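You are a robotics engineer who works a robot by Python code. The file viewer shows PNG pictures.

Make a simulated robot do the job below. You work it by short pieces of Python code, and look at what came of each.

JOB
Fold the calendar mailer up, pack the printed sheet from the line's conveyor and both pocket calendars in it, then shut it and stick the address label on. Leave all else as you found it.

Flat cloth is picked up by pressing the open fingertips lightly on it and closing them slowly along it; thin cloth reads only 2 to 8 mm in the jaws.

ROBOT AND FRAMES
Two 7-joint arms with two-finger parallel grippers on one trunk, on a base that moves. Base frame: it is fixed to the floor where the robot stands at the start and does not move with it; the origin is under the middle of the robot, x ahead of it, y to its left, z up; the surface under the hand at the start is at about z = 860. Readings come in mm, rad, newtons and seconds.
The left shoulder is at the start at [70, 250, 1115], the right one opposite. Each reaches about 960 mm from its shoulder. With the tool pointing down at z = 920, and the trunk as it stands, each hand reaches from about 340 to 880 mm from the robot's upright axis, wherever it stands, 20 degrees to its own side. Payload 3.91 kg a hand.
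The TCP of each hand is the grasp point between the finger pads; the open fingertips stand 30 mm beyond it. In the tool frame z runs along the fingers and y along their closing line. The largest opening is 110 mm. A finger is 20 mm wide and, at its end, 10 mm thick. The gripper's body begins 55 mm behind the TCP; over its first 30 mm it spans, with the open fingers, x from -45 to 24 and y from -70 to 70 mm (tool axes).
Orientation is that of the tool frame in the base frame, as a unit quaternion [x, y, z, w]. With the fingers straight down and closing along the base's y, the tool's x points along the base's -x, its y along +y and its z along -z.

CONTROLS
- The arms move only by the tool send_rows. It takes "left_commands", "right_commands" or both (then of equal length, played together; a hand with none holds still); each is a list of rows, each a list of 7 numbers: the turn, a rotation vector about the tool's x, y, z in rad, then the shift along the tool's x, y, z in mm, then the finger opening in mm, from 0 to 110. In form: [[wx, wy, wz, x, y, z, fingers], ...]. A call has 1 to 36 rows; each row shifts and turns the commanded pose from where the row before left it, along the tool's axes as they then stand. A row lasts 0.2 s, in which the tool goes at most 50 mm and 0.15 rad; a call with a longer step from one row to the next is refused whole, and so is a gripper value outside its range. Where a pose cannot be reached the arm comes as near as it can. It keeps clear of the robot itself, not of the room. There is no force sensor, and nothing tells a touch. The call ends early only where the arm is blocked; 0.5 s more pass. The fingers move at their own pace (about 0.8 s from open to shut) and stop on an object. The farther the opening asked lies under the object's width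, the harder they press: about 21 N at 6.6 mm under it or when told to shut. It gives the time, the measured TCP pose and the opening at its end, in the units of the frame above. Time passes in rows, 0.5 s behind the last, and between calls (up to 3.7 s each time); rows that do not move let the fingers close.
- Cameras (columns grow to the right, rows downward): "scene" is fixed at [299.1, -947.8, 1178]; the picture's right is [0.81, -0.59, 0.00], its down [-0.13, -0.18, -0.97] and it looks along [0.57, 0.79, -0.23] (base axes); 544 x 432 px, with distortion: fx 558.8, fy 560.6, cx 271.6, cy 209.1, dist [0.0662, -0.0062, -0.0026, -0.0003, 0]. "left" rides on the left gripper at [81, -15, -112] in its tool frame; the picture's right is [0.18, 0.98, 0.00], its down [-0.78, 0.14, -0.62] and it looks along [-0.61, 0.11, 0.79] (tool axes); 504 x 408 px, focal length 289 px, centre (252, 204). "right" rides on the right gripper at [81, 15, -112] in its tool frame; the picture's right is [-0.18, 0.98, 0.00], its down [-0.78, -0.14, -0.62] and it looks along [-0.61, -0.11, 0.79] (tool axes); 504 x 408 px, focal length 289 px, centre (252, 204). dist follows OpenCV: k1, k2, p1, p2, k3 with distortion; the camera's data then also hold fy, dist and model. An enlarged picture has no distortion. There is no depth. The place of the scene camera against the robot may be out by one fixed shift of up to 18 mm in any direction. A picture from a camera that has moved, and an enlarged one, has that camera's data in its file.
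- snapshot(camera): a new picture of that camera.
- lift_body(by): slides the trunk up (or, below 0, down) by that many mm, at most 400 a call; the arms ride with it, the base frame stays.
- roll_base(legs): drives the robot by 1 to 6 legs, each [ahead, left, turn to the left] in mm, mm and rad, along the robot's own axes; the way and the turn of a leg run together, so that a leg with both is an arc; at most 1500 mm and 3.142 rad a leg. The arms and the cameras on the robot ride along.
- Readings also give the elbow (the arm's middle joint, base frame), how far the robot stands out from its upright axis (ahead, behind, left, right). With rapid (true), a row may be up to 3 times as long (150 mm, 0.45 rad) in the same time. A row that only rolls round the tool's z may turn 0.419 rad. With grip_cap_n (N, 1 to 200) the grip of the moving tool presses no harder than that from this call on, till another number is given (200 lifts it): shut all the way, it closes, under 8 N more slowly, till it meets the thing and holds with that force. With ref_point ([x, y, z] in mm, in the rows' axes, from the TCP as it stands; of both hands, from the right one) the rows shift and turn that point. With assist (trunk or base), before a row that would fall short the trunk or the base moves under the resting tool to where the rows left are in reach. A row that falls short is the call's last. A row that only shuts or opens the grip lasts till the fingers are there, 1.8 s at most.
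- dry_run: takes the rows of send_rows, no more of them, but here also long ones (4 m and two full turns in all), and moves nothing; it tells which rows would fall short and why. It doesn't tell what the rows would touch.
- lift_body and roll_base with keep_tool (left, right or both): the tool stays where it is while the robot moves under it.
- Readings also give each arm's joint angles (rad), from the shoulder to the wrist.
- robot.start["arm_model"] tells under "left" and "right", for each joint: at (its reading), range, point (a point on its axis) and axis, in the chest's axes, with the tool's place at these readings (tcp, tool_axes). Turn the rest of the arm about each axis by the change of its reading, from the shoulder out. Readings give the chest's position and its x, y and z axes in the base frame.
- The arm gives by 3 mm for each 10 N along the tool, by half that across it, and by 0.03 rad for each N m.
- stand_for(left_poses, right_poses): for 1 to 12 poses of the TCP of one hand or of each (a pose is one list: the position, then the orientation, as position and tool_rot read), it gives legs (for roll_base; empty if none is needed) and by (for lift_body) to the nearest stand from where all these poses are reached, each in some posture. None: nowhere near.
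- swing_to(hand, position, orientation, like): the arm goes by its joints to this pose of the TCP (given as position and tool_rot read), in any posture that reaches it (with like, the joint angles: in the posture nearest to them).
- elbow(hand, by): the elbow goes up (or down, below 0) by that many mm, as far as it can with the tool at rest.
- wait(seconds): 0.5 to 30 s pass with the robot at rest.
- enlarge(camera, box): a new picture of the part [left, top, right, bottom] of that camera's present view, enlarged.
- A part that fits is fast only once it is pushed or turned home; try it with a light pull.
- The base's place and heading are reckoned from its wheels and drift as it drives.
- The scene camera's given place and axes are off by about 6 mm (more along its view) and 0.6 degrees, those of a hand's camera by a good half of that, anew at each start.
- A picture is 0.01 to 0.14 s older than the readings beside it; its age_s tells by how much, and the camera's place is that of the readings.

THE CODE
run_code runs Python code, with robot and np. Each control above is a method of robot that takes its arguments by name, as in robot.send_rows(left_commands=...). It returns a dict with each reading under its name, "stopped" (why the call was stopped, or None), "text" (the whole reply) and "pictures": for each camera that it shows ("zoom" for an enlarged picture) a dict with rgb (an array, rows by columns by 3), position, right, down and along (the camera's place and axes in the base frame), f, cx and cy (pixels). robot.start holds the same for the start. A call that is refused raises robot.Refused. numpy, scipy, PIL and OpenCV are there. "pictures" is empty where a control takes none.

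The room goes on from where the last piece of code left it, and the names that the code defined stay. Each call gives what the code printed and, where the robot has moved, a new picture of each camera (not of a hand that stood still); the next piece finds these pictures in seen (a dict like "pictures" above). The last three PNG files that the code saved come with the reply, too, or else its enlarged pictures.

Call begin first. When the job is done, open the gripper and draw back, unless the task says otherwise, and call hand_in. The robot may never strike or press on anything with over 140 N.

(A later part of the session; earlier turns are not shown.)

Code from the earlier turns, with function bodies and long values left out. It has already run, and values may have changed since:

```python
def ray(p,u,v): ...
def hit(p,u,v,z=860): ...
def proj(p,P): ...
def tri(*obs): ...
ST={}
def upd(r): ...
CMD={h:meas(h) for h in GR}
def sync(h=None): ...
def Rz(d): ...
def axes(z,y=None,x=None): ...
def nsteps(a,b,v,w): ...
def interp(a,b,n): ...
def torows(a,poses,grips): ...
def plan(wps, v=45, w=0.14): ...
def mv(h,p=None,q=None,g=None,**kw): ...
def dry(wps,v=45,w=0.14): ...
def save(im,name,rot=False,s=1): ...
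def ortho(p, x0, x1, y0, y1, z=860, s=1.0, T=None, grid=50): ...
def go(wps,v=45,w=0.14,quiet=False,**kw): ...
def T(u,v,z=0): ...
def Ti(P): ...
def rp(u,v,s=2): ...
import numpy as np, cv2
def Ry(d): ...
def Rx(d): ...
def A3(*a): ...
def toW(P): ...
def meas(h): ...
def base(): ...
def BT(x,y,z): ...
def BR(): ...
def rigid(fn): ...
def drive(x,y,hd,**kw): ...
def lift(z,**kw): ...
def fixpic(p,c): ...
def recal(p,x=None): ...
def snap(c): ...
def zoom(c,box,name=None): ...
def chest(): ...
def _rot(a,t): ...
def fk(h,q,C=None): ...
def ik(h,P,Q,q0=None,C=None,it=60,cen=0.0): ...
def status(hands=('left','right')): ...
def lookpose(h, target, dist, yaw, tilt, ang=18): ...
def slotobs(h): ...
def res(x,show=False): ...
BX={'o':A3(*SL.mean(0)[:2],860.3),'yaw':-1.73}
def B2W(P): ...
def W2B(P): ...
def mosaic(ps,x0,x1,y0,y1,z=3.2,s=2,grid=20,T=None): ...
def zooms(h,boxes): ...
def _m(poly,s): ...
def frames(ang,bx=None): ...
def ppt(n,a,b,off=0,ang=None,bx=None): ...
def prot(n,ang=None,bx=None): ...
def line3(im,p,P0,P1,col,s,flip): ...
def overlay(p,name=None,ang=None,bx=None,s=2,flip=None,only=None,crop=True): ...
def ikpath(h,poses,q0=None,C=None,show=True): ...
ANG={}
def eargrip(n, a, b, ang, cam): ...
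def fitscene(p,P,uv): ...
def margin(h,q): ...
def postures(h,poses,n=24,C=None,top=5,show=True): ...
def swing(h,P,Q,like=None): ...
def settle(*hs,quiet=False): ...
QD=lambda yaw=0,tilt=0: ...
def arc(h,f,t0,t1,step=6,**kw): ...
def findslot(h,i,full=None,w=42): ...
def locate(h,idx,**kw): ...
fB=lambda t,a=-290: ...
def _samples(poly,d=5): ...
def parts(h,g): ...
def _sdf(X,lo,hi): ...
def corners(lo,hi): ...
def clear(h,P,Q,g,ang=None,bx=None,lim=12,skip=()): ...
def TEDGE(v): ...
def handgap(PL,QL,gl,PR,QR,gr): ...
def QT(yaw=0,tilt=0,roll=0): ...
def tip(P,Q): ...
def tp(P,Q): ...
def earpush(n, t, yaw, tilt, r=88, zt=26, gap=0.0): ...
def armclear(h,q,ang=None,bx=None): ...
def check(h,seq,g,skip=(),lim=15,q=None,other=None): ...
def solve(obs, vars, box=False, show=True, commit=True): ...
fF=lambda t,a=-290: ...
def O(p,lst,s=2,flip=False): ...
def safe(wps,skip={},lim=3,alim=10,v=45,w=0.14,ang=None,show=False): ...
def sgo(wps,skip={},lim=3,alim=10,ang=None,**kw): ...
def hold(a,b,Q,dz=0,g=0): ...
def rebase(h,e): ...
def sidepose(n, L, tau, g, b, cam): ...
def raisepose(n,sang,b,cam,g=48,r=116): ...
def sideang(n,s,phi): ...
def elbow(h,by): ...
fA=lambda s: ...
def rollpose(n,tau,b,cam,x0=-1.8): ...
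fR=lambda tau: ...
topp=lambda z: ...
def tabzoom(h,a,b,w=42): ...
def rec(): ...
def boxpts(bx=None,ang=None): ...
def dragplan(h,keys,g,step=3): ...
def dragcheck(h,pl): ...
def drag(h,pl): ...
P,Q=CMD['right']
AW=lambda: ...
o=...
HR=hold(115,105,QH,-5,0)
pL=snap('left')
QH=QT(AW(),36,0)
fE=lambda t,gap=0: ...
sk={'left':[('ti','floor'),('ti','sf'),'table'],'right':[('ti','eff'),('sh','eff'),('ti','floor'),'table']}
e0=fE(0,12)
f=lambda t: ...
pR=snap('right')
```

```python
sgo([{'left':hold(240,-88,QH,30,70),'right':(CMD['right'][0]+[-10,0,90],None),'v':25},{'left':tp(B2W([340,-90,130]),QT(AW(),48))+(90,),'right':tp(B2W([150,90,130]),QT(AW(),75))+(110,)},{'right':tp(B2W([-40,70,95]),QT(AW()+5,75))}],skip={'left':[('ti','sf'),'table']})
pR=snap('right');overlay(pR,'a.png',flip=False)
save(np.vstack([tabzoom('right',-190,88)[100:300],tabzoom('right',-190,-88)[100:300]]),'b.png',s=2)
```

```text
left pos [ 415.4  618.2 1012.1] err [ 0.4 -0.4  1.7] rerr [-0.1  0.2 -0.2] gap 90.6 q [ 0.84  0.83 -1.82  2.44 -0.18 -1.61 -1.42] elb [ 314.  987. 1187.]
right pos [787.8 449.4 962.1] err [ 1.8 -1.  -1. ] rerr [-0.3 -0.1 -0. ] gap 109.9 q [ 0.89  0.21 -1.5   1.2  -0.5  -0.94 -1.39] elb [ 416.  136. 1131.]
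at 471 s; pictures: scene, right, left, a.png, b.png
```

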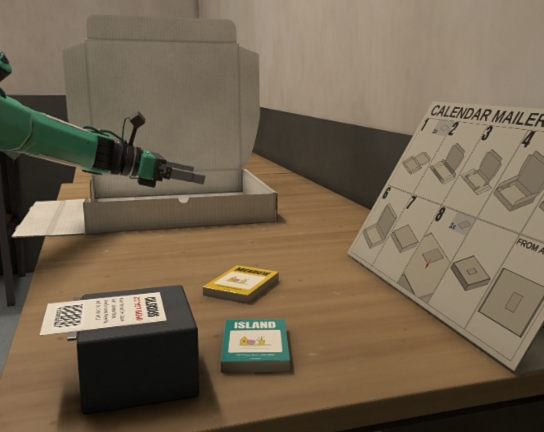

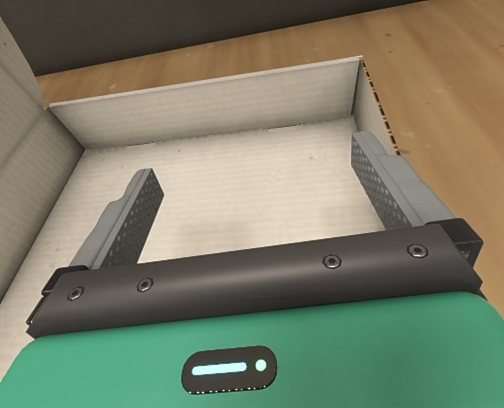

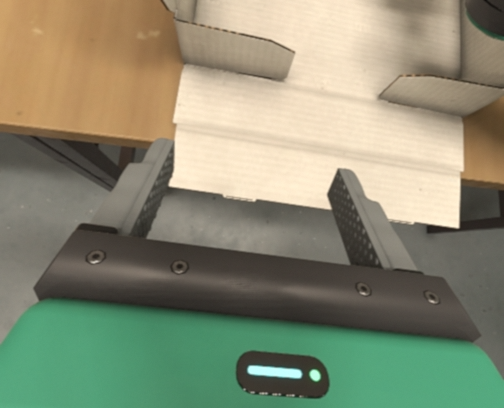

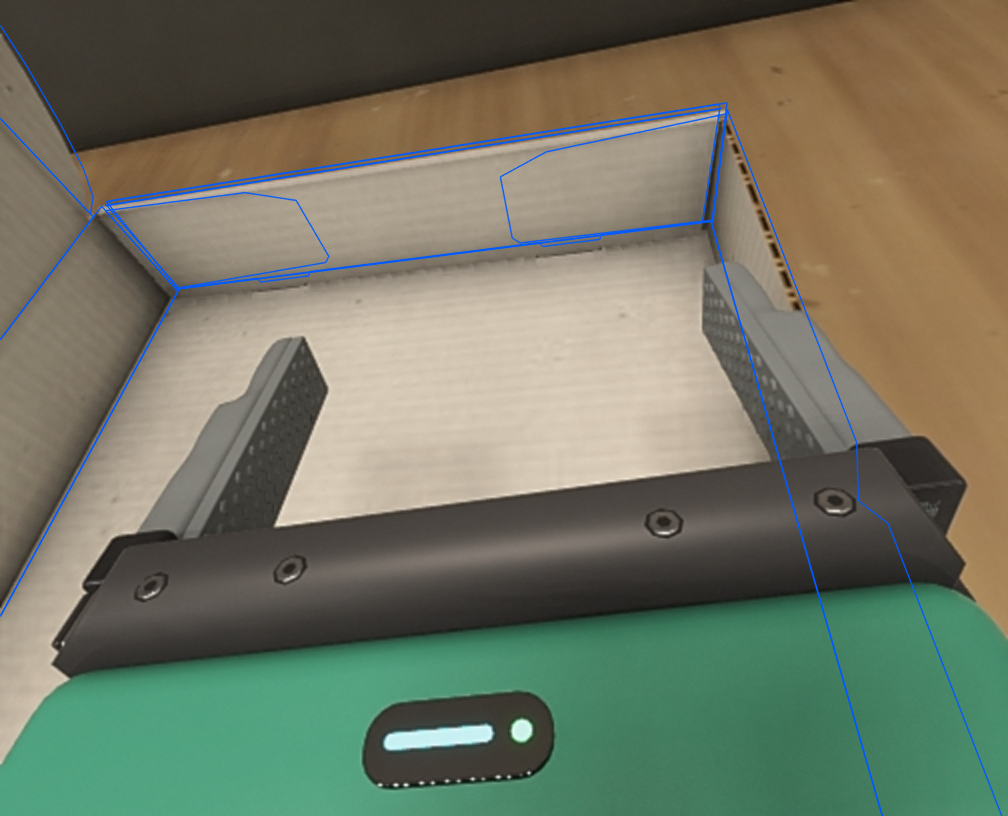

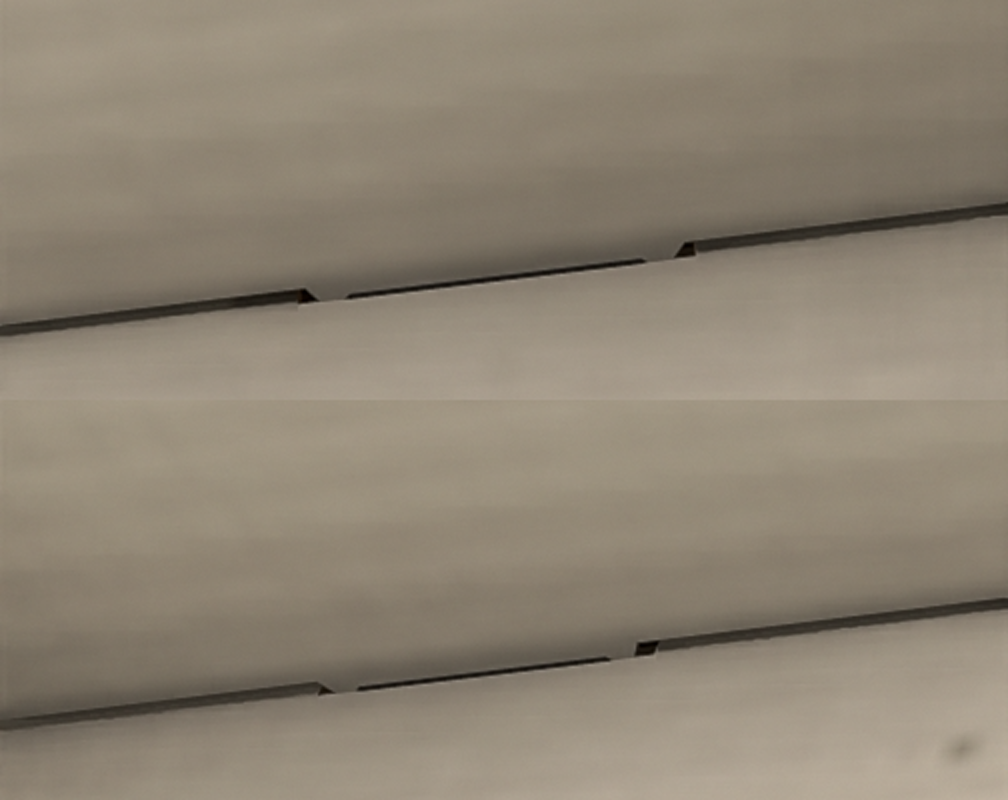

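```python
sgo([{'right':tp(B2W([100,80,150]),QT(AW()+10,30))+(100,)}])
r=upd(robot.lift_body(by=-78,keep_tool='both'));print(r['stopped'],ST['chest position']);status()
pL=snap('left');overlay(pL,'a.png',flip=False)
QH=QT(AW()+5,6,0);HR=hold(22,45,QH,-8,100)
check('right',[HR[:2]],100,skip=[('ti','floor')])
bW=10
seq=[raisepose('f',s,bW,-1)[:2]+(sideang('f',s,0),) for s in(0,40,90)]
seq+=[sidepose('f',(-3,z),tau,g,bW,-1)[:2]+(sideang('f',90,ph),) for z,tau,ph,g in[(54,60,36,48),(48,35,83,48),(36,20,117,48),(9,2,160,33)]]
check('left',seq,48,other=HR,lim=3);
```

```text
right pos [ 661.8  442.1 1037.1] err [ 1.9 -0.2  0.8] rerr [-0.1 -0.1 -0.3] gap 99.7 q [ 1.06  0.37 -1.4   1.7   0.62 -1.38 -1.98] elb [ 442.   80. 1196.]
None [193.4, 412.3, 1349.1]
left pos [ 415.6  618.2 1011.3] err [ 0.6 -0.3  0.9] rerr [-0.1  0.2 -0.2] gap 90.6 q [ 0.89  0.83 -1.8   2.51 -0.12 -1.66 -1.44] elb [ 323.  988. 1165.]
right pos [ 662.   442.3 1037. ] err [ 2.  -0.   0.7] rerr [-0.1  0.1 -0.2] gap 99.7 q [ 1.1   0.37 -1.38  1.73  0.66 -1.43 -1.98] elb [ 447.   74. 1183.]
[22. 45. -4.] {'sh+:floor': 14.0, 'sh-:floor': 13.7, 'tip+:table': -5.0, 'tip-:table': -5.0} arm (134, 'front') [ 1.08 -0.04 -1.38  0.73  1.02 -1.27 -2.42]  
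[314.  10. -34.] {'tip+:if': 0.1} arm (163, 'if') [ 0.27  0.43 -1.6   1.58 -1.33 -1.47  0.41]  (247.5, 'tip+:lump')
[288.  10.  41.] {'tip+:if': 1.7} arm (169, 'if') [ 0.3   0.49 -1.51  1.8  -1.27 -1.43  0.23]  (208.4, 'tip+:lump')
[200.  10.  84.] {'tip-:sf': 0.1, 'tip+:if': 0.1} arm (177, 'if') [ 0.41  0.47 -1.39  1.8  -1.12 -1.3   0.15]  (116.4, 'tip+:lump')
[189.  10.  75.] {'tip+:if': -3.0} arm (147, 'lf') [ 0.46  0.47 -1.23  1.97 -0.41 -1.35 -0.25]  (90.1, 'tip+:lump')
[182.  10.  62.] {'tip-:sf': 1.9, 'tip+:if': -0.8} arm (91, 'lf') [ 0.57  0.42 -1.1   1.92  0.15 -1.52 -0.45]  (74.1, 'tip+:lump')
[179.  10.  44.] {'tip-:sf': 2.3, 'tip+:if': -0.1} arm (57, 'lf') [ 0.64  0.38 -1.05  1.79  0.44 -1.6  -0.53]  (63.7, 'body:lump')
[185.  10.  10.] {} arm (25, 'lf') [ 0.7   0.32 -1.04  1.57  0.72 -1.67 -0.62]  (35.2, 'body:lump')
at 474 s; pictures: scene, right, a.png
```

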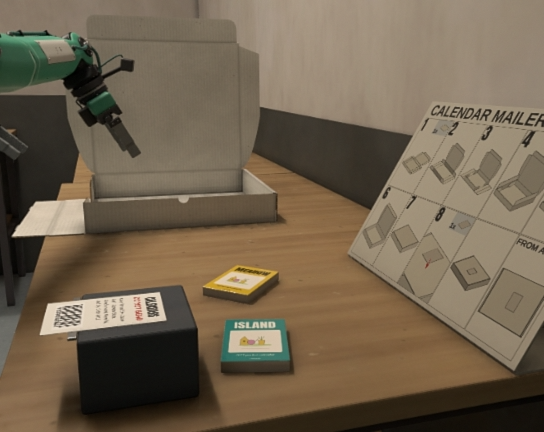

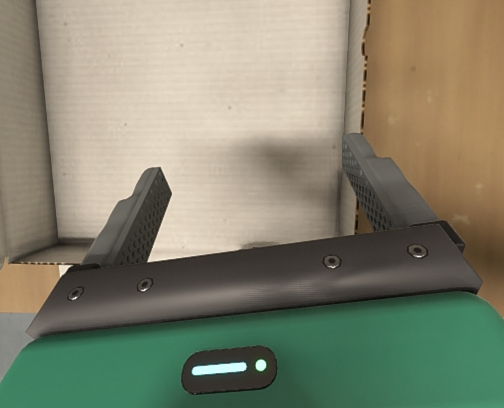

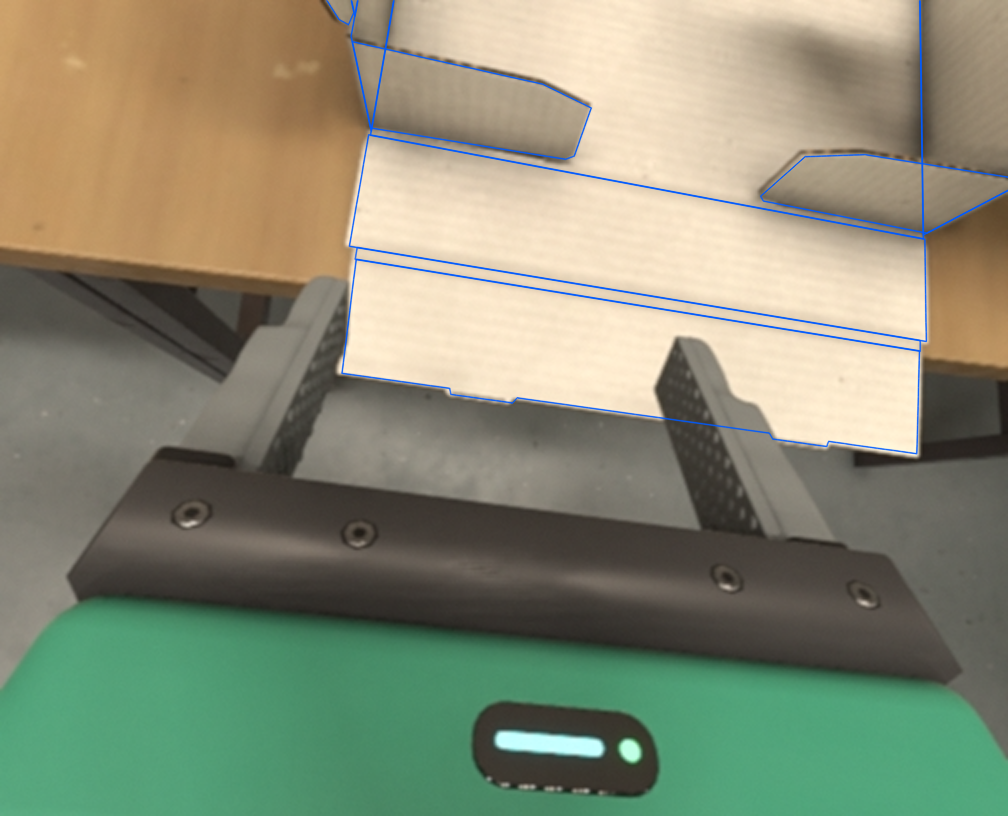

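```python
st=raisepose('f',0,bW,-1)
pre=(st[0]+Rz(AW()).apply([-45,0,-10]),st[1],48)
sgo([{'right':hold(50,50,QH,100,100),'left':(pre[0]+[10,0,130],pre[1],48)},{'right':hold(22,45,QH,15,100),'left':pre,'v':30},{'right':HR,'left':(st[0]+[0,0,-8],st[1]),'v':5}],skip={'right':[('ti','floor'),'table']})
print(armclear('right',np.array(ST['right_joint angles']),sideang('f',90,0)))
fA=lambda s:raisepose('f',s,bW,-1)
go([{'left':st,'v':4}],quiet=True)
arc('left',fA,0,50,3)
arc('left',fA,50,87,3)
ANG.update(sideang('f',86,0))
overlay(snap('left'),'b.png',flip=False);overlay(zoom('scene',[10,130,140,250]),'c.png');
```

```text
left pos [432.4 518.  819.1] err [ 1.1 -0.2  0.8] rerr [-0.1 -0.2  0.2] gap 47.7 q [ 0.33  0.41 -1.68  1.56 -1.28 -1.53  0.44] elb [223. 844. 993.]
right pos [753.3 477.2 893.6] err [ 3.2 -1.1  7.4] rerr [-0.  -0.3  0.1] gap 99.9 q [ 1.08 -0.03 -1.33  0.75  0.98 -1.29 -2.43] elb [ 461.  238. 1166.]
(81, 'if')
left pos [471.4 518.1 916.8] err [-0.1  0.4  1.1] rerr [-0.1 -0.1  0.1] gap 47.1 q [ 0.42  0.49 -1.61  1.83 -1.18 -1.5   0.23] elb [ 248.  875. 1015.]
left pos [538.2 515.4 945.2] err [-1.4 -1.3  1.5] rerr [-0.2 -0.3  0.1] gap 47.7 q [ 0.53  0.48 -1.56  1.82 -1.06 -1.43  0.2 ] elb [ 286.  874. 1035.]
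at 488 s; pictures: scene, right, left, b.png, c.png
```

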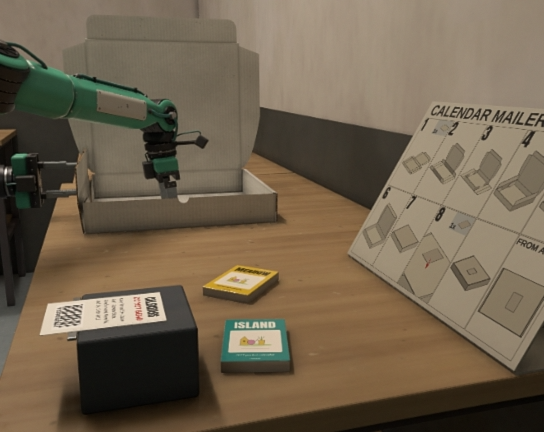

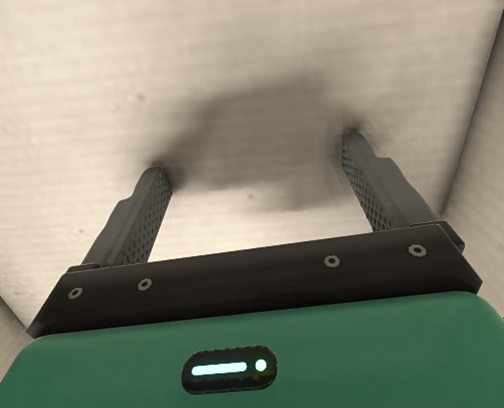

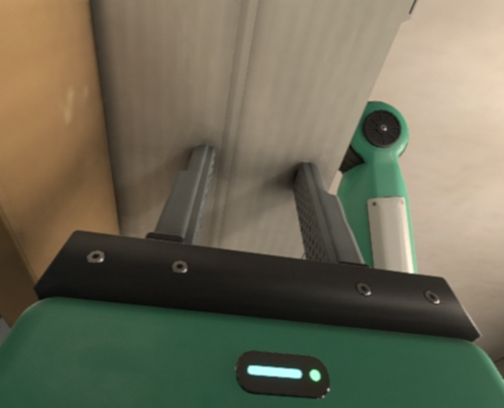

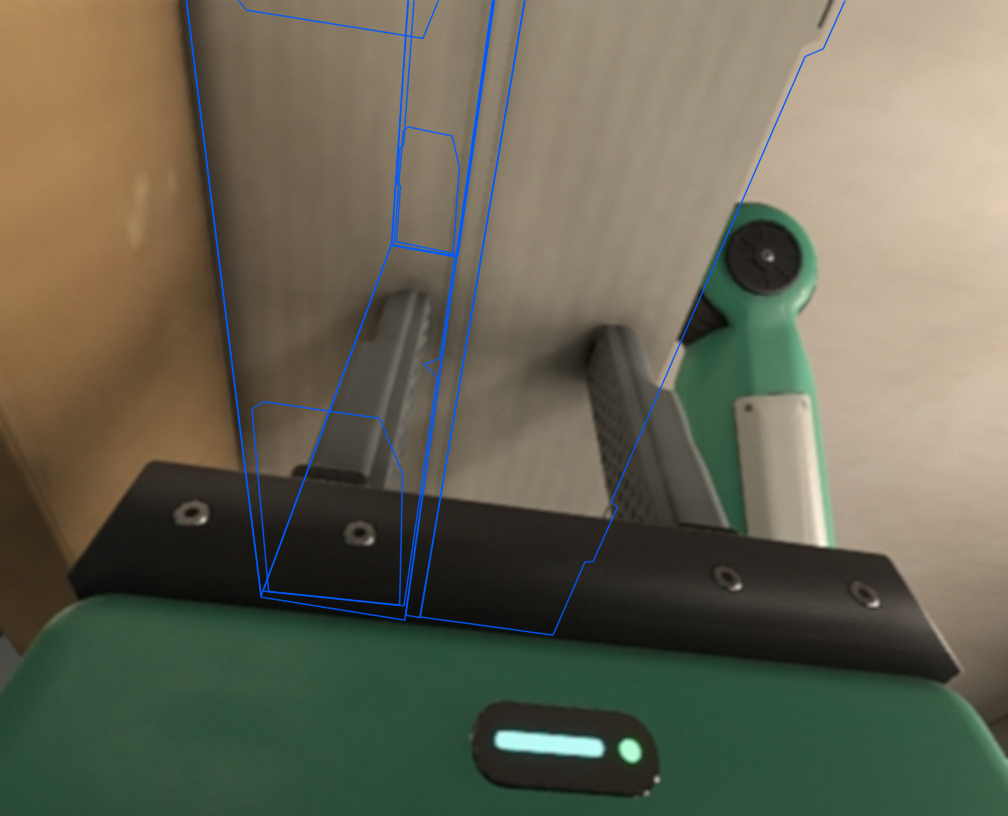

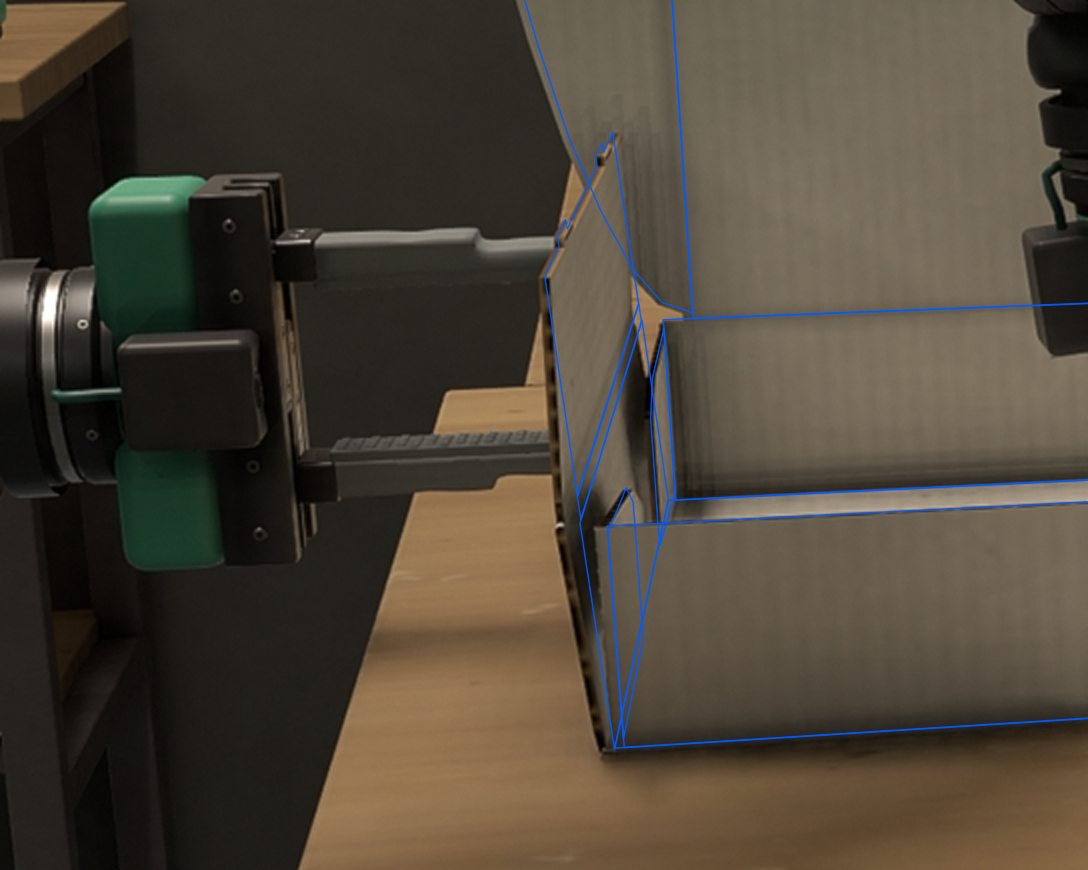

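```python
fR=lambda tau:rollpose('f',tau,bW,-1,-2.6)
go([{'left':fR(90),'v':3}],quiet=True)
arc('left',fR,90,60,2.5)
arc('left',fR,60,36,2)
save(zoom('scene',[50,150,150,240]),'a.png',s=2)
arc('left',fR,36,18,1.5)
ANG.update(sf=90,tf=85,**{'if':25})
overlay(snap('left'),'b.png',flip=False);save(zoom('scene',[50,150,150,240]),'c.png',s=2)
```

```text
left pos [558.8 516.3 953.2] err [-1.9 -0.1  4.1] rerr [-0.1 -0.6 -0.1] gap 48.7 q [ 0.61  0.5  -1.4   1.98 -0.36 -1.41 -0.11] elb [ 316.  881. 1055.]
left pos [577.1 515.8 950.9] err [ 0.6 -0.3  5. ] rerr [-0.3 -0.3  0. ] gap 47.9 q [ 0.7   0.47 -1.26  1.94  0.21 -1.49 -0.31] elb [ 346.  869. 1074.]
left pos [587.5 515.1 936. ] err [-0.8 -0.9  5.1] rerr [-0.1 -0.6 -0.3] gap 48.0 q [ 0.75  0.42 -1.18  1.78  0.55 -1.56 -0.45] elb [ 365.  848. 1079.]
at 497 s; pictures: scene, left, a.png, b.png, c.png
```

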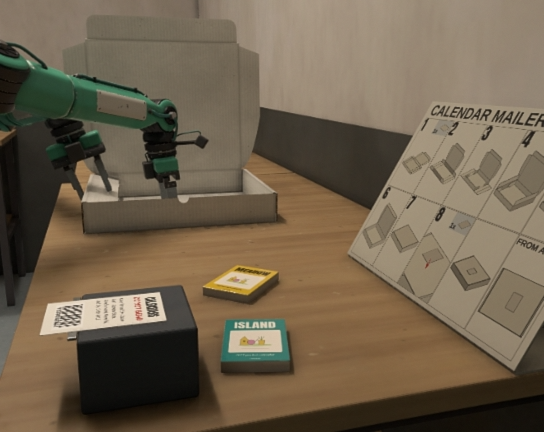

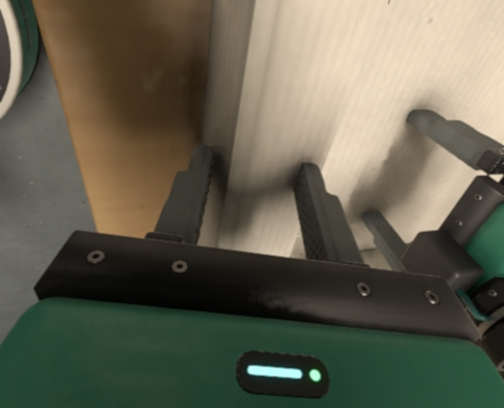

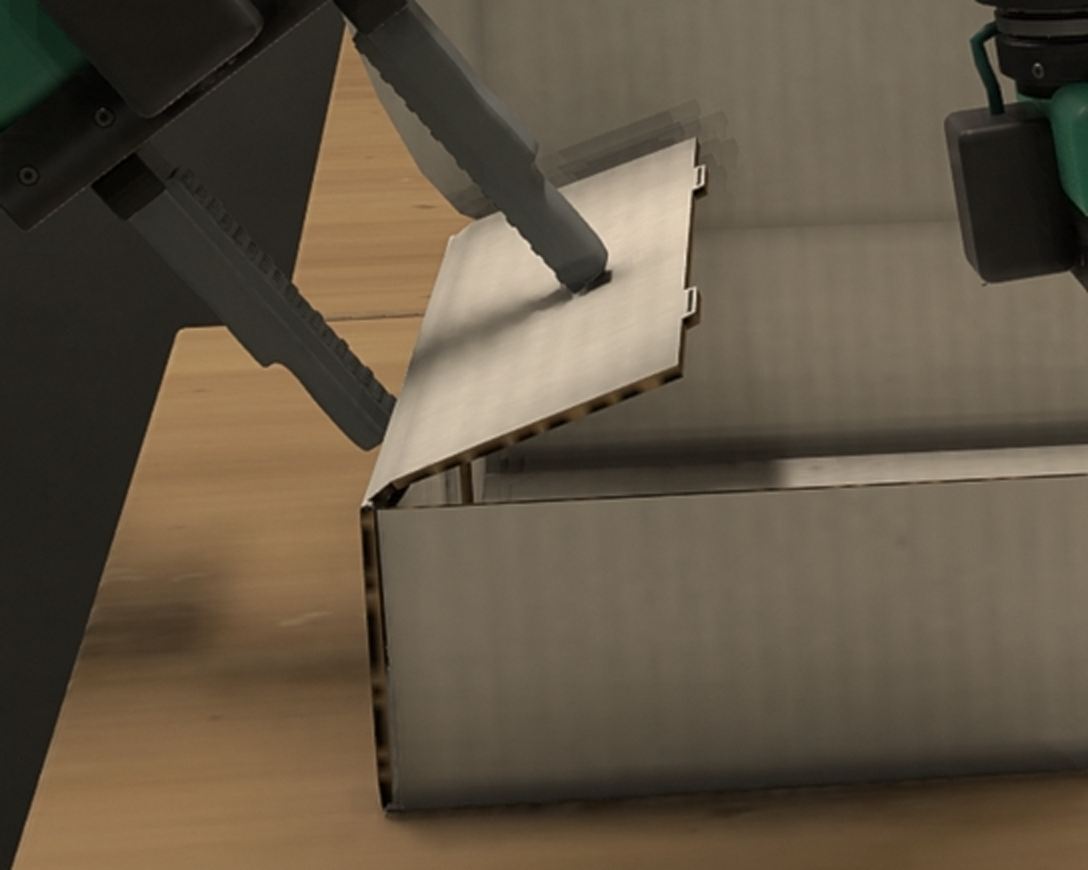

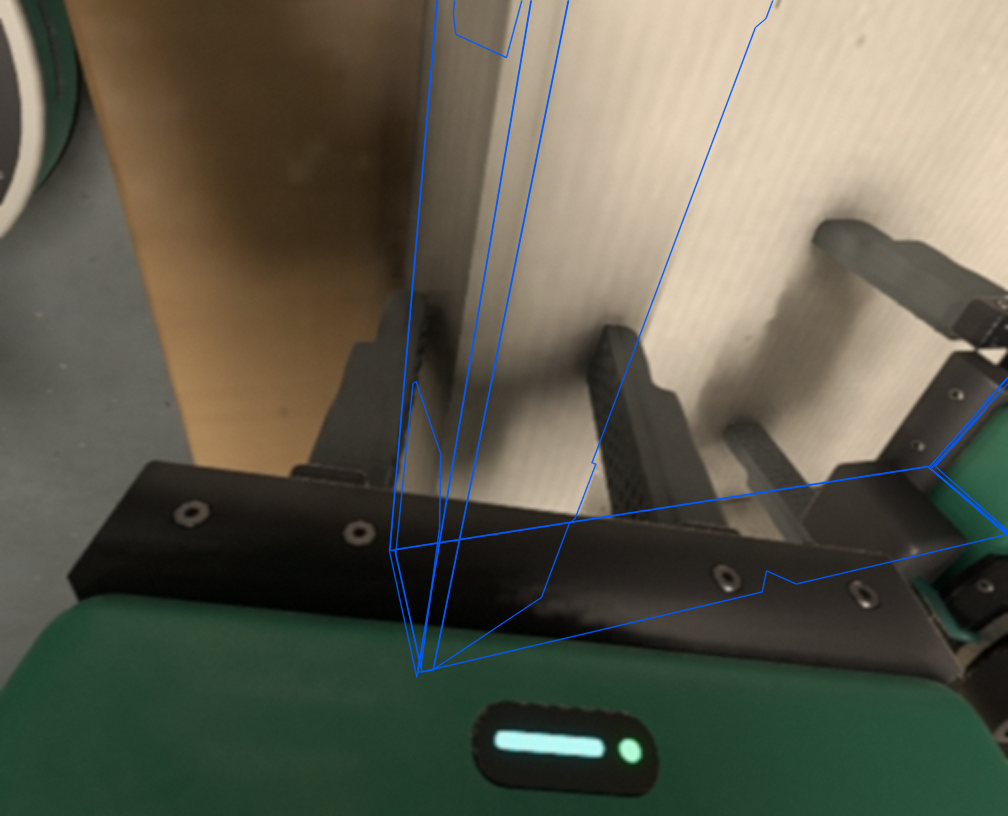

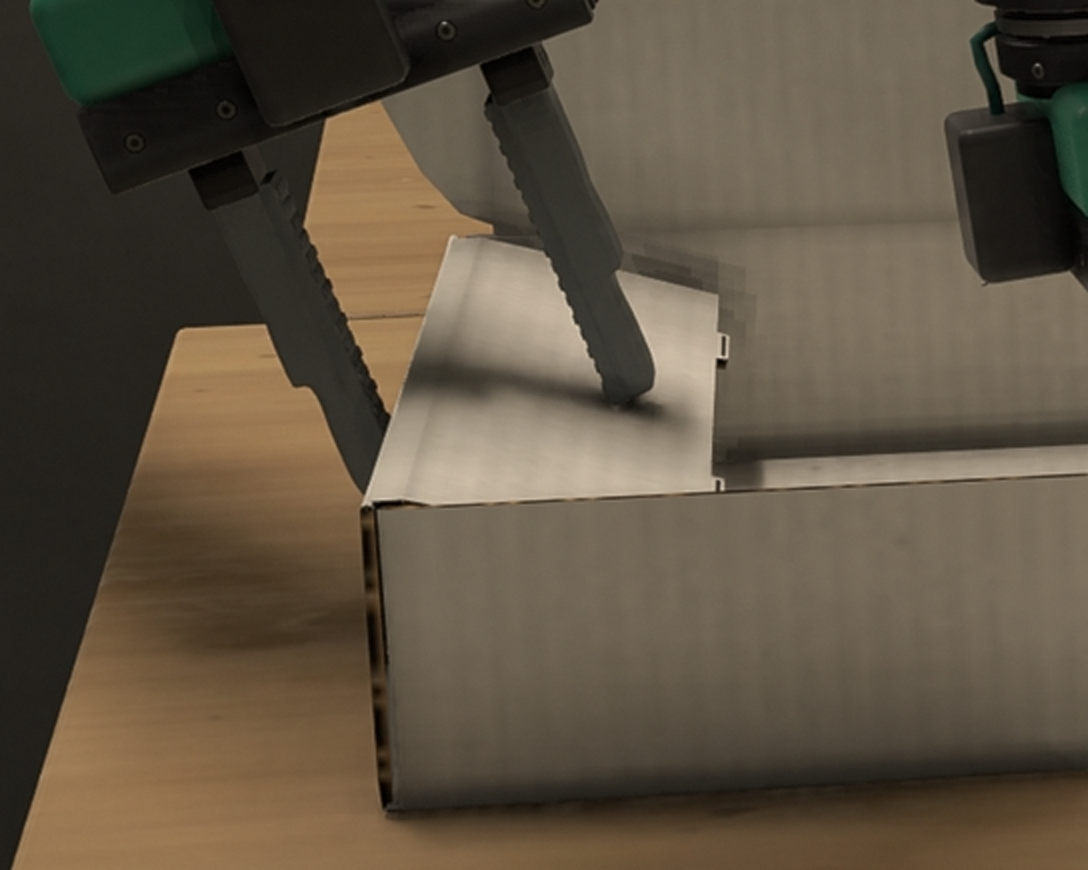

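```python
arc('left',fR,18,8,1.2)
wp=[]
for g,tau,z in[(37.5,6,26),(34,4,23),(34,2,18),(34,1,13),(34,0,8.5)]:
    wp.append({'left':sidepose('f',(-3,z),tau,g,bW,-1),'n':2})
go(wp);print(armclear('left',np.array(ST['left_joint angles'])))
go([{'right':hold(22,45,QH,-11,100),'v':2}])
P,Q,_=sidepose('f',(-3,8.5),0,28,bW,-1)
go([{'left':(P,Q,28),'n':3},{'left':(None,None,0)}])
for k in range(1,26):
    go([{'left':(P+Rz(AW()).apply([-1.2*k,0,0]),Q,0),'n':2}],quiet=True)
    e=meas('left')[0]-CMD['left'][0];print(k,ST['left_finger_gap'],e.round(1),(meas('right')[0]-CMD['right'][0]).round(1))
    if ST['left_finger_gap']<9.4 or e[0]>6.5: break
overlay(snap('left'),'b.png',flip=False);save(zoom('scene',[50,150,150,240]),'c.png',s=2)
```

```text
left pos [592.1 515.1 926.4] err [ 1.3 -0.8  5.5] rerr [-0.1 -0.4  0. ] gap 42.0 q [ 0.77  0.38 -1.14  1.67  0.71 -1.62 -0.52] elb [ 373.  834. 1083.]
left pos [592.6 514.9 903.7] err [ 1.3 -1.   4.9] rerr [-0.1 -0.1  0.1] gap 34.6 q [ 0.77  0.34 -1.12  1.55  0.82 -1.64 -0.58] elb [ 381.  818. 1080.]
(15, 'lf')
right pos [753.5 477.3 893.6] err [ 3.4 -1.  10.4] rerr [ 0.  -0.1  0.1] gap 99.8 q [ 1.08 -0.04 -1.33  0.74  0.98 -1.3  -2.43] elb [ 461.  235. 1167.]
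left pos [589.3 514.9 902.6] err [ 1.  -1.   3.8] rerr [-0.1 -0.3 -0.1] gap 27.1 q [ 0.77  0.34 -1.12  1.56  0.82 -1.64 -0.58] elb [ 377.  825. 1080.]
1 27.2 [ 1.9 -1.   3.8] [ 3.5 -1.  10.4]
2 26.6 [ 0.9 -1.   4.4] [ 3.5 -1.  10.4]
3 26.0 [ 1.5 -1.1  4.5] [ 3.5 -1.  10.4]
4 25.8 [ 2.8 -0.9  4.4] [ 3.5 -0.9 10.4]
5 25.5 [ 3.8 -1.   4.4] [ 3.5 -0.9 10.4]
6 25.2 [ 4.9 -1.   4.4] [ 3.5 -0.9 10.3]
7 24.7 [ 7.5 -0.2  4.1] [ 3.3 -0.8 10.3]
at 508 s; pictures: scene, left, b.png, c.png
```

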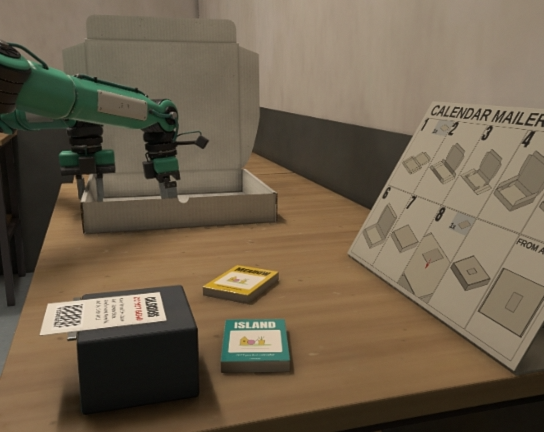

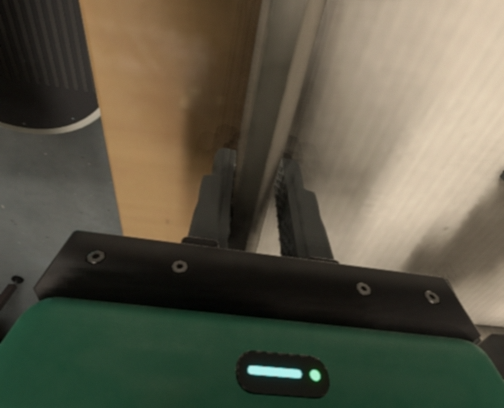

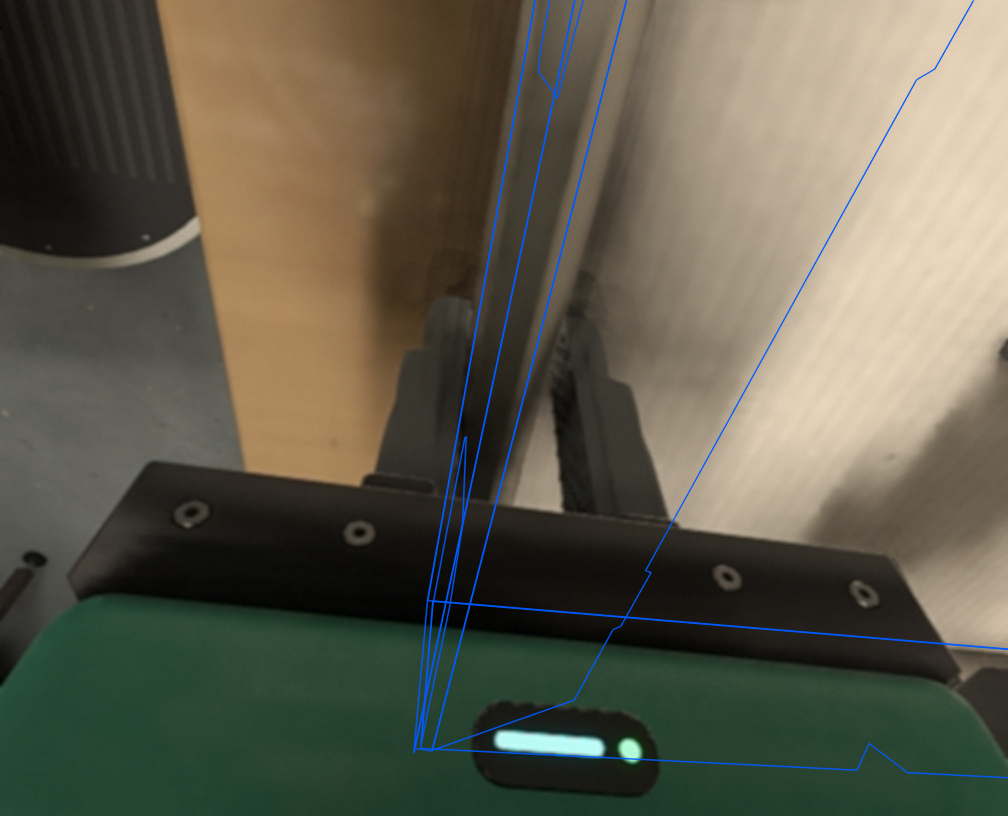

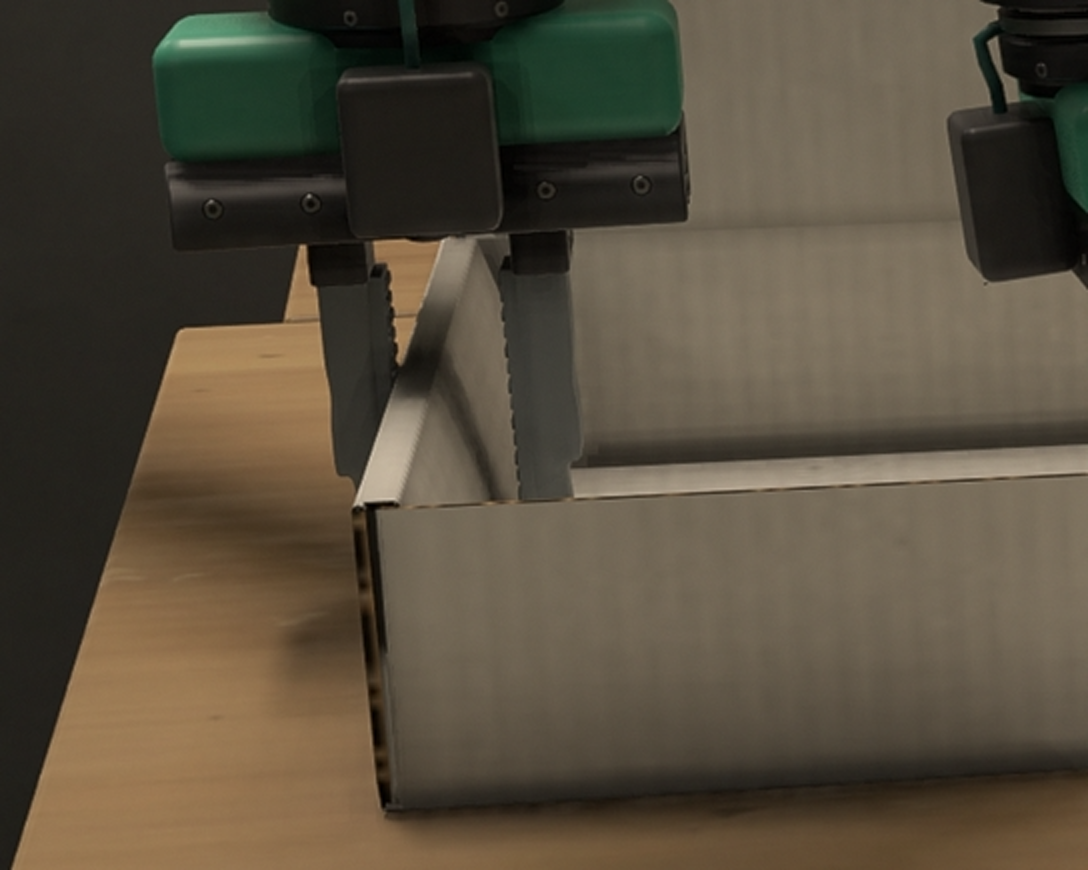

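```python
P,Q=CMD['left'];P=P+[0.5,-0.8,4.5]
go([{'left':(P,Q,0),'v':1.5}])
for k in range(0,22):
    go([{'left':(P+Rz(AW()).apply([-1.0*k,0,0]),Q,0),'n':2}],quiet=True)
    e=meas('left')[0]-CMD['left'][0];print(k,ST['left_finger_gap'],e.round(1),(meas('right')[0]-CMD['right'][0]).round(1))
    if ST['left_finger_gap']<9.4 or e[0]>8.0: break
save(zoom('scene',[50,150,150,240]),'c.png',s=2)
```

```text
left pos [584.1 516.4 905.6] err [3.7 1.1 2.3] rerr [-0.3 -1.5  0.2] gap 23.1 q [ 0.76  0.35 -1.12  1.59  0.8  -1.64 -0.56] elb [ 370.  824. 1076.]
0 23.0 [3.7 1.1 2.3] [ 3.  -0.6 10.3]
1 21.2 [ 4.1  0.5 -0.1] [ 1.9  0.1 11.2]
2 20.8 [ 5.   0.5 -0.1] [ 1.9  0.1 11.2]
3 20.1 [ 6.   0.1 -0.4] [ 1.9  0.2 11.3]
4 18.6 [4.9 0.6 0.7] [ 1.9  0.2 11.2]
5 18.3 [ 5.3  2.6 -0.4] [ 1.7  0.4 11.3]
6 17.8 [ 5.9  2.5 -0.4] [ 1.5  0.5 11.2]
7 17.4 [6.5 0.5 1.8] [ 1.1  1.6 11.1]
8 16.9 [7.1 0.6 1.8] [ 1.   1.7 11.1]
9 16.6 [6.2 1.6 0.4] [-0.2  1.1 11.3]
10 16.2 [7.1 1.6 0.4] [-0.1  1.2 11.2]
11 16.0 [8.  1.5 0.4] [-0.1  1.2 11.2]
at 516 s; pictures: scene, left, c.png
```

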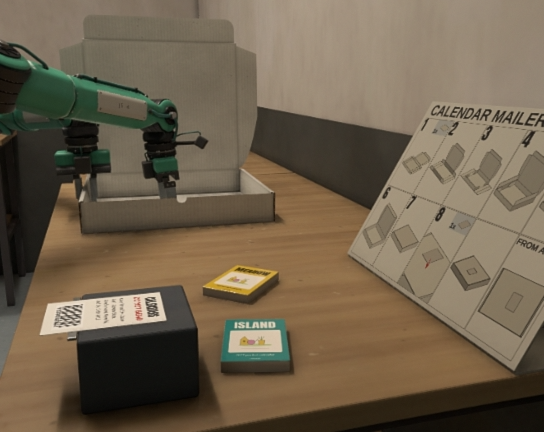

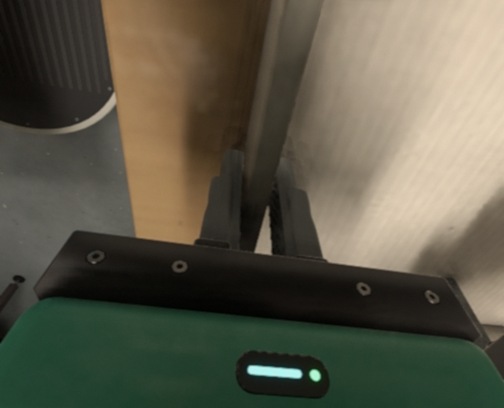

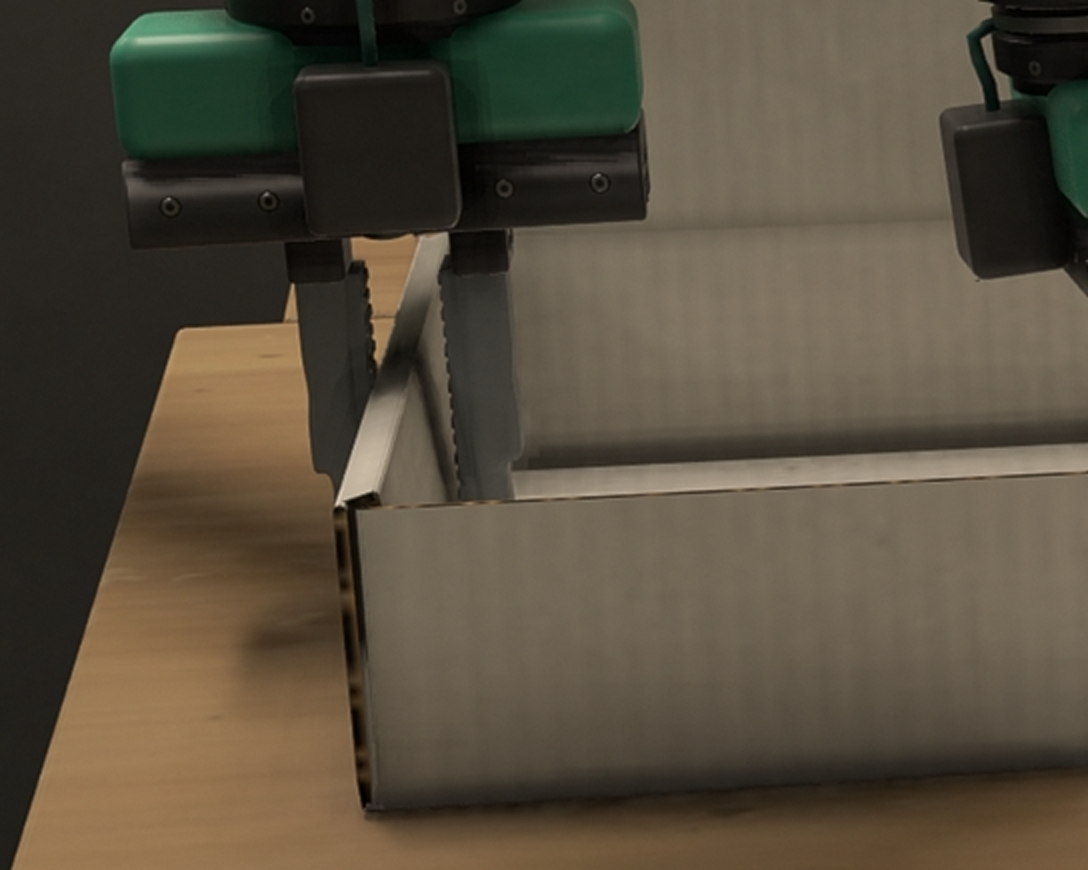

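```python
Pm=meas('left')[0];print(W2B(Pm)-[0,0,30])
go([{'left':(Pm+[1.5,-1,-0.5],Q,0),'v':2}])
Pm=meas('left')[0];P=A3(Pm[0],CMD['left'][0][1],860.3+30+7-0.8)
go([{'left':(None,None,23),'n':3},{'left':(P+[1,0,0],Q,23),'v':3},{'left':(P,Q,0)}])
for k in range(1,22):
    go([{'left':(P+Rz(AW()).apply([-1.0*k,0,0]),Q,0),'n':2}],quiet=True)
    e=meas('left')[0]-CMD['left'][0];print(k,ST['left_finger_gap'],e.round(1),(meas('right')[0]-CMD['right'][0]).round(1))
    if ST['left_finger_gap']<9.4 or e[0]>8.0: break
save(zoom('scene',[50,150,150,240]),'c.png',s=2)
```

```text
[198.403   9.153  13.4  ]
left pos [578.1 516.7 903.7] err [-0.8  0.7  0.5] rerr [-0.2 -0.9  0.2] gap 14.4 q [ 0.75  0.35 -1.13  1.6   0.8  -1.65 -0.55] elb [ 374.  826. 1075.]
left pos [577.2 515.1 899. ] err [-0.9 -0.9  2.5] rerr [ 0.1 -0.1  0.2] gap 10.5 q [ 0.75  0.35 -1.13  1.59  0.81 -1.65 -0.56] elb [ 373.  823. 1076.]
1 9.1 [-1.2 -1.1  2.1] [ 2.9  1.4 11.6]
at 521 s; pictures: scene, left, c.png
```

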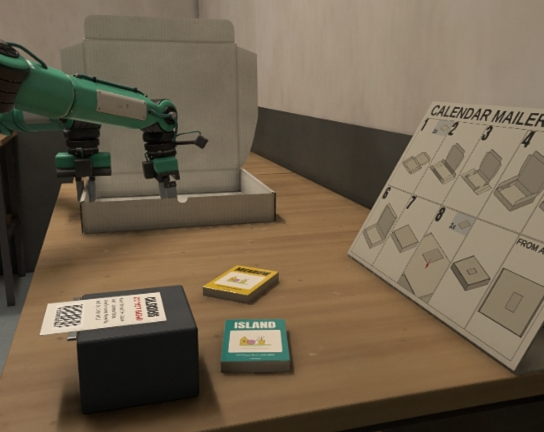

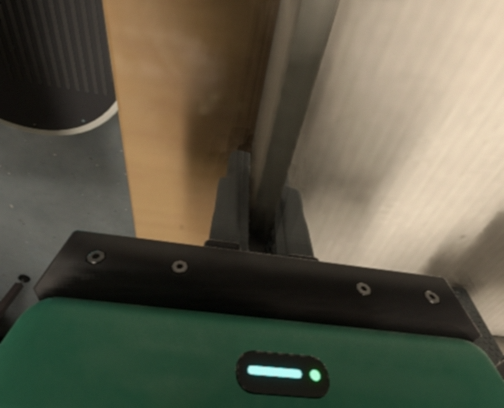

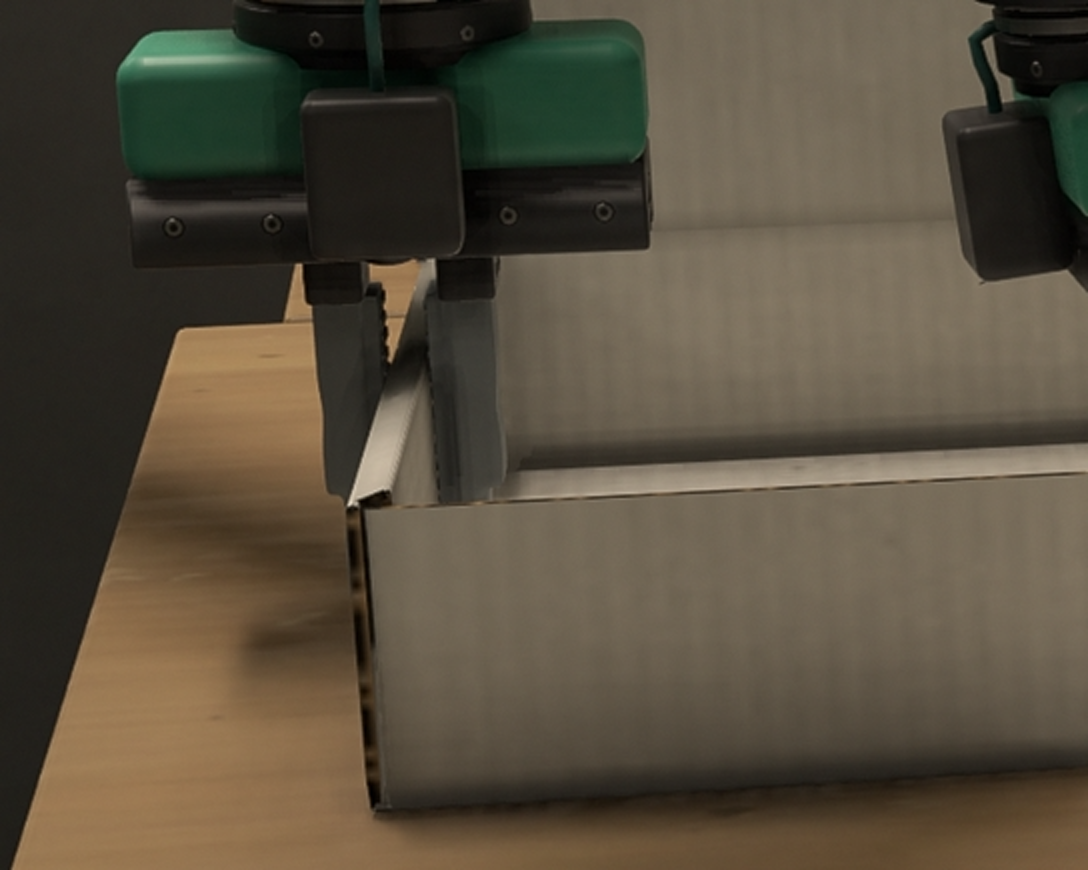

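```python
go([{'left':(CMD['left'][0]+[-0.5,-0.5,1.5],None,9),'n':3}])
go([{'right':(CMD['right'][0]+[2,1,10],None),'v':5},{'right':(CMD['right'][0]+[2,1,35],None),'v':10}])
print(W2B(meas('left')[0]))
ANG.update(sf=90,tf=68,**{'if':112})
BX['o']=BX['o']+Rz(BX['yaw']).apply([W2B(meas('left')[0])[0]-195.5,0,0]);print(BX)
QP=Rz(AW())*Rx(15)*QT(0,5)
topp=lambda z:hold(193,130,QP,z-3,0)
sgo([{'right':tp(B2W([45,95,120]),QT(AW()+5,0))},{'right':tp(B2W([60,135,125]),QP)+(0,),'v':30},{'right':topp(115),'v':30},{'right':topp(76),'v':15}])
ims=[tabzoom('right',190,88)]
for z in(68,62,57,53):
    go([{'right':topp(z),'v':2}])
ims.append(tabzoom('right',190,88))
go([{'left':(None,None,13),'n':3}]);go([{'left':(None,None,22),'n':3}])
go([{'right':topp(61),'v':2},{'right':topp(72),'v':1.5}]);ims.append(tabzoom('right',190,88))
save(np.vstack([i[120:300] for i in ims]),'a.png',s=2);save(zoom('scene',[50,150,150,240]),'c.png',s=2)
```

```text
left pos [576.2 514.7 898.8] err [-0.4 -0.8  0.8] rerr [ 0.1 -0.1  0.1] gap 9.4 q [ 0.75  0.35 -1.13  1.59  0.81 -1.65 -0.56] elb [ 373.  823. 1076.]
right pos [754.3 479.4 918. ] err [ 2.2  0.1 -0.2] rerr [-0.  -0.3  0.1] gap 99.9 q [ 1.1  -0.   -1.32  0.83  0.98 -1.35 -2.39] elb [ 464.  226. 1174.]
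[197.896   9.923  39.4  ]
{'o': array([773.532, 523.212, 860.3  ]), 'yaw': np.float64(179.15128317033074)}
right pos [578.1 387.  967.4] err [ 2.2 -1.4 -1.2] rerr [-0.   0.1 -0.4] gap 0.0 q [ 0.88  0.54 -1.2   1.8   1.02 -1.39 -1.99] elb [ 380.   14. 1128.]
right pos [578.2 388.2 961.5] err [ 2.3 -0.2  0.9] rerr [-0.   0.1 -0.4] gap 0.0 q [ 0.87  0.54 -1.21  1.79  1.01 -1.38 -2.  ] elb [ 378.   11. 1127.]
right pos [577.2 388.3 958. ] err [ 1.3 -0.1  3.4] rerr [ 0.1 -0.1 -0.3] gap 0.0 q [ 0.86  0.54 -1.21  1.79  1.01 -1.37 -2.  ] elb [ 379.   19. 1125.]
right pos [577.3 387.6 956.1] err [ 1.4 -0.8  6.5] rerr [ 0.1 -0.2 -0.2] gap 0.0 q [ 0.86  0.54 -1.21  1.79  1.01 -1.37 -2.  ] elb [ 379.   19. 1125.]
right pos [577.4 387.5 955.9] err [ 1.5 -0.8 10.3] rerr [ 0.3 -0.4 -0.3] gap 0.0 q [ 0.86  0.54 -1.21  1.78  1.01 -1.36 -2.  ] elb [ 380.   14. 1124.]
left pos [576.4 515.  898.1] err [-0.2 -0.5  0.1] rerr [0.2 0.  0.1] gap 12.9 q [ 0.76  0.36 -1.14  1.59  0.82 -1.64 -0.55] elb [ 372.  827. 1076.]
left pos [577.1 515.2 899. ] err [ 0.5 -0.3  1. ] rerr [0.2 0.  0.1] gap 21.8 q [ 0.76  0.35 -1.14  1.59  0.82 -1.65 -0.55] elb [ 375.  825. 1078.]
right pos [578.6 388.5 963.5] err [ 2.7  0.1 -1.1] rerr [ 0.1  0.1 -0.2] gap 0.0 q [ 0.87  0.54 -1.21  1.8   1.02 -1.38 -1.99] elb [ 383.   14. 1129.]
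at 536 s; pictures: scene, right, left, a.png, c.png
```

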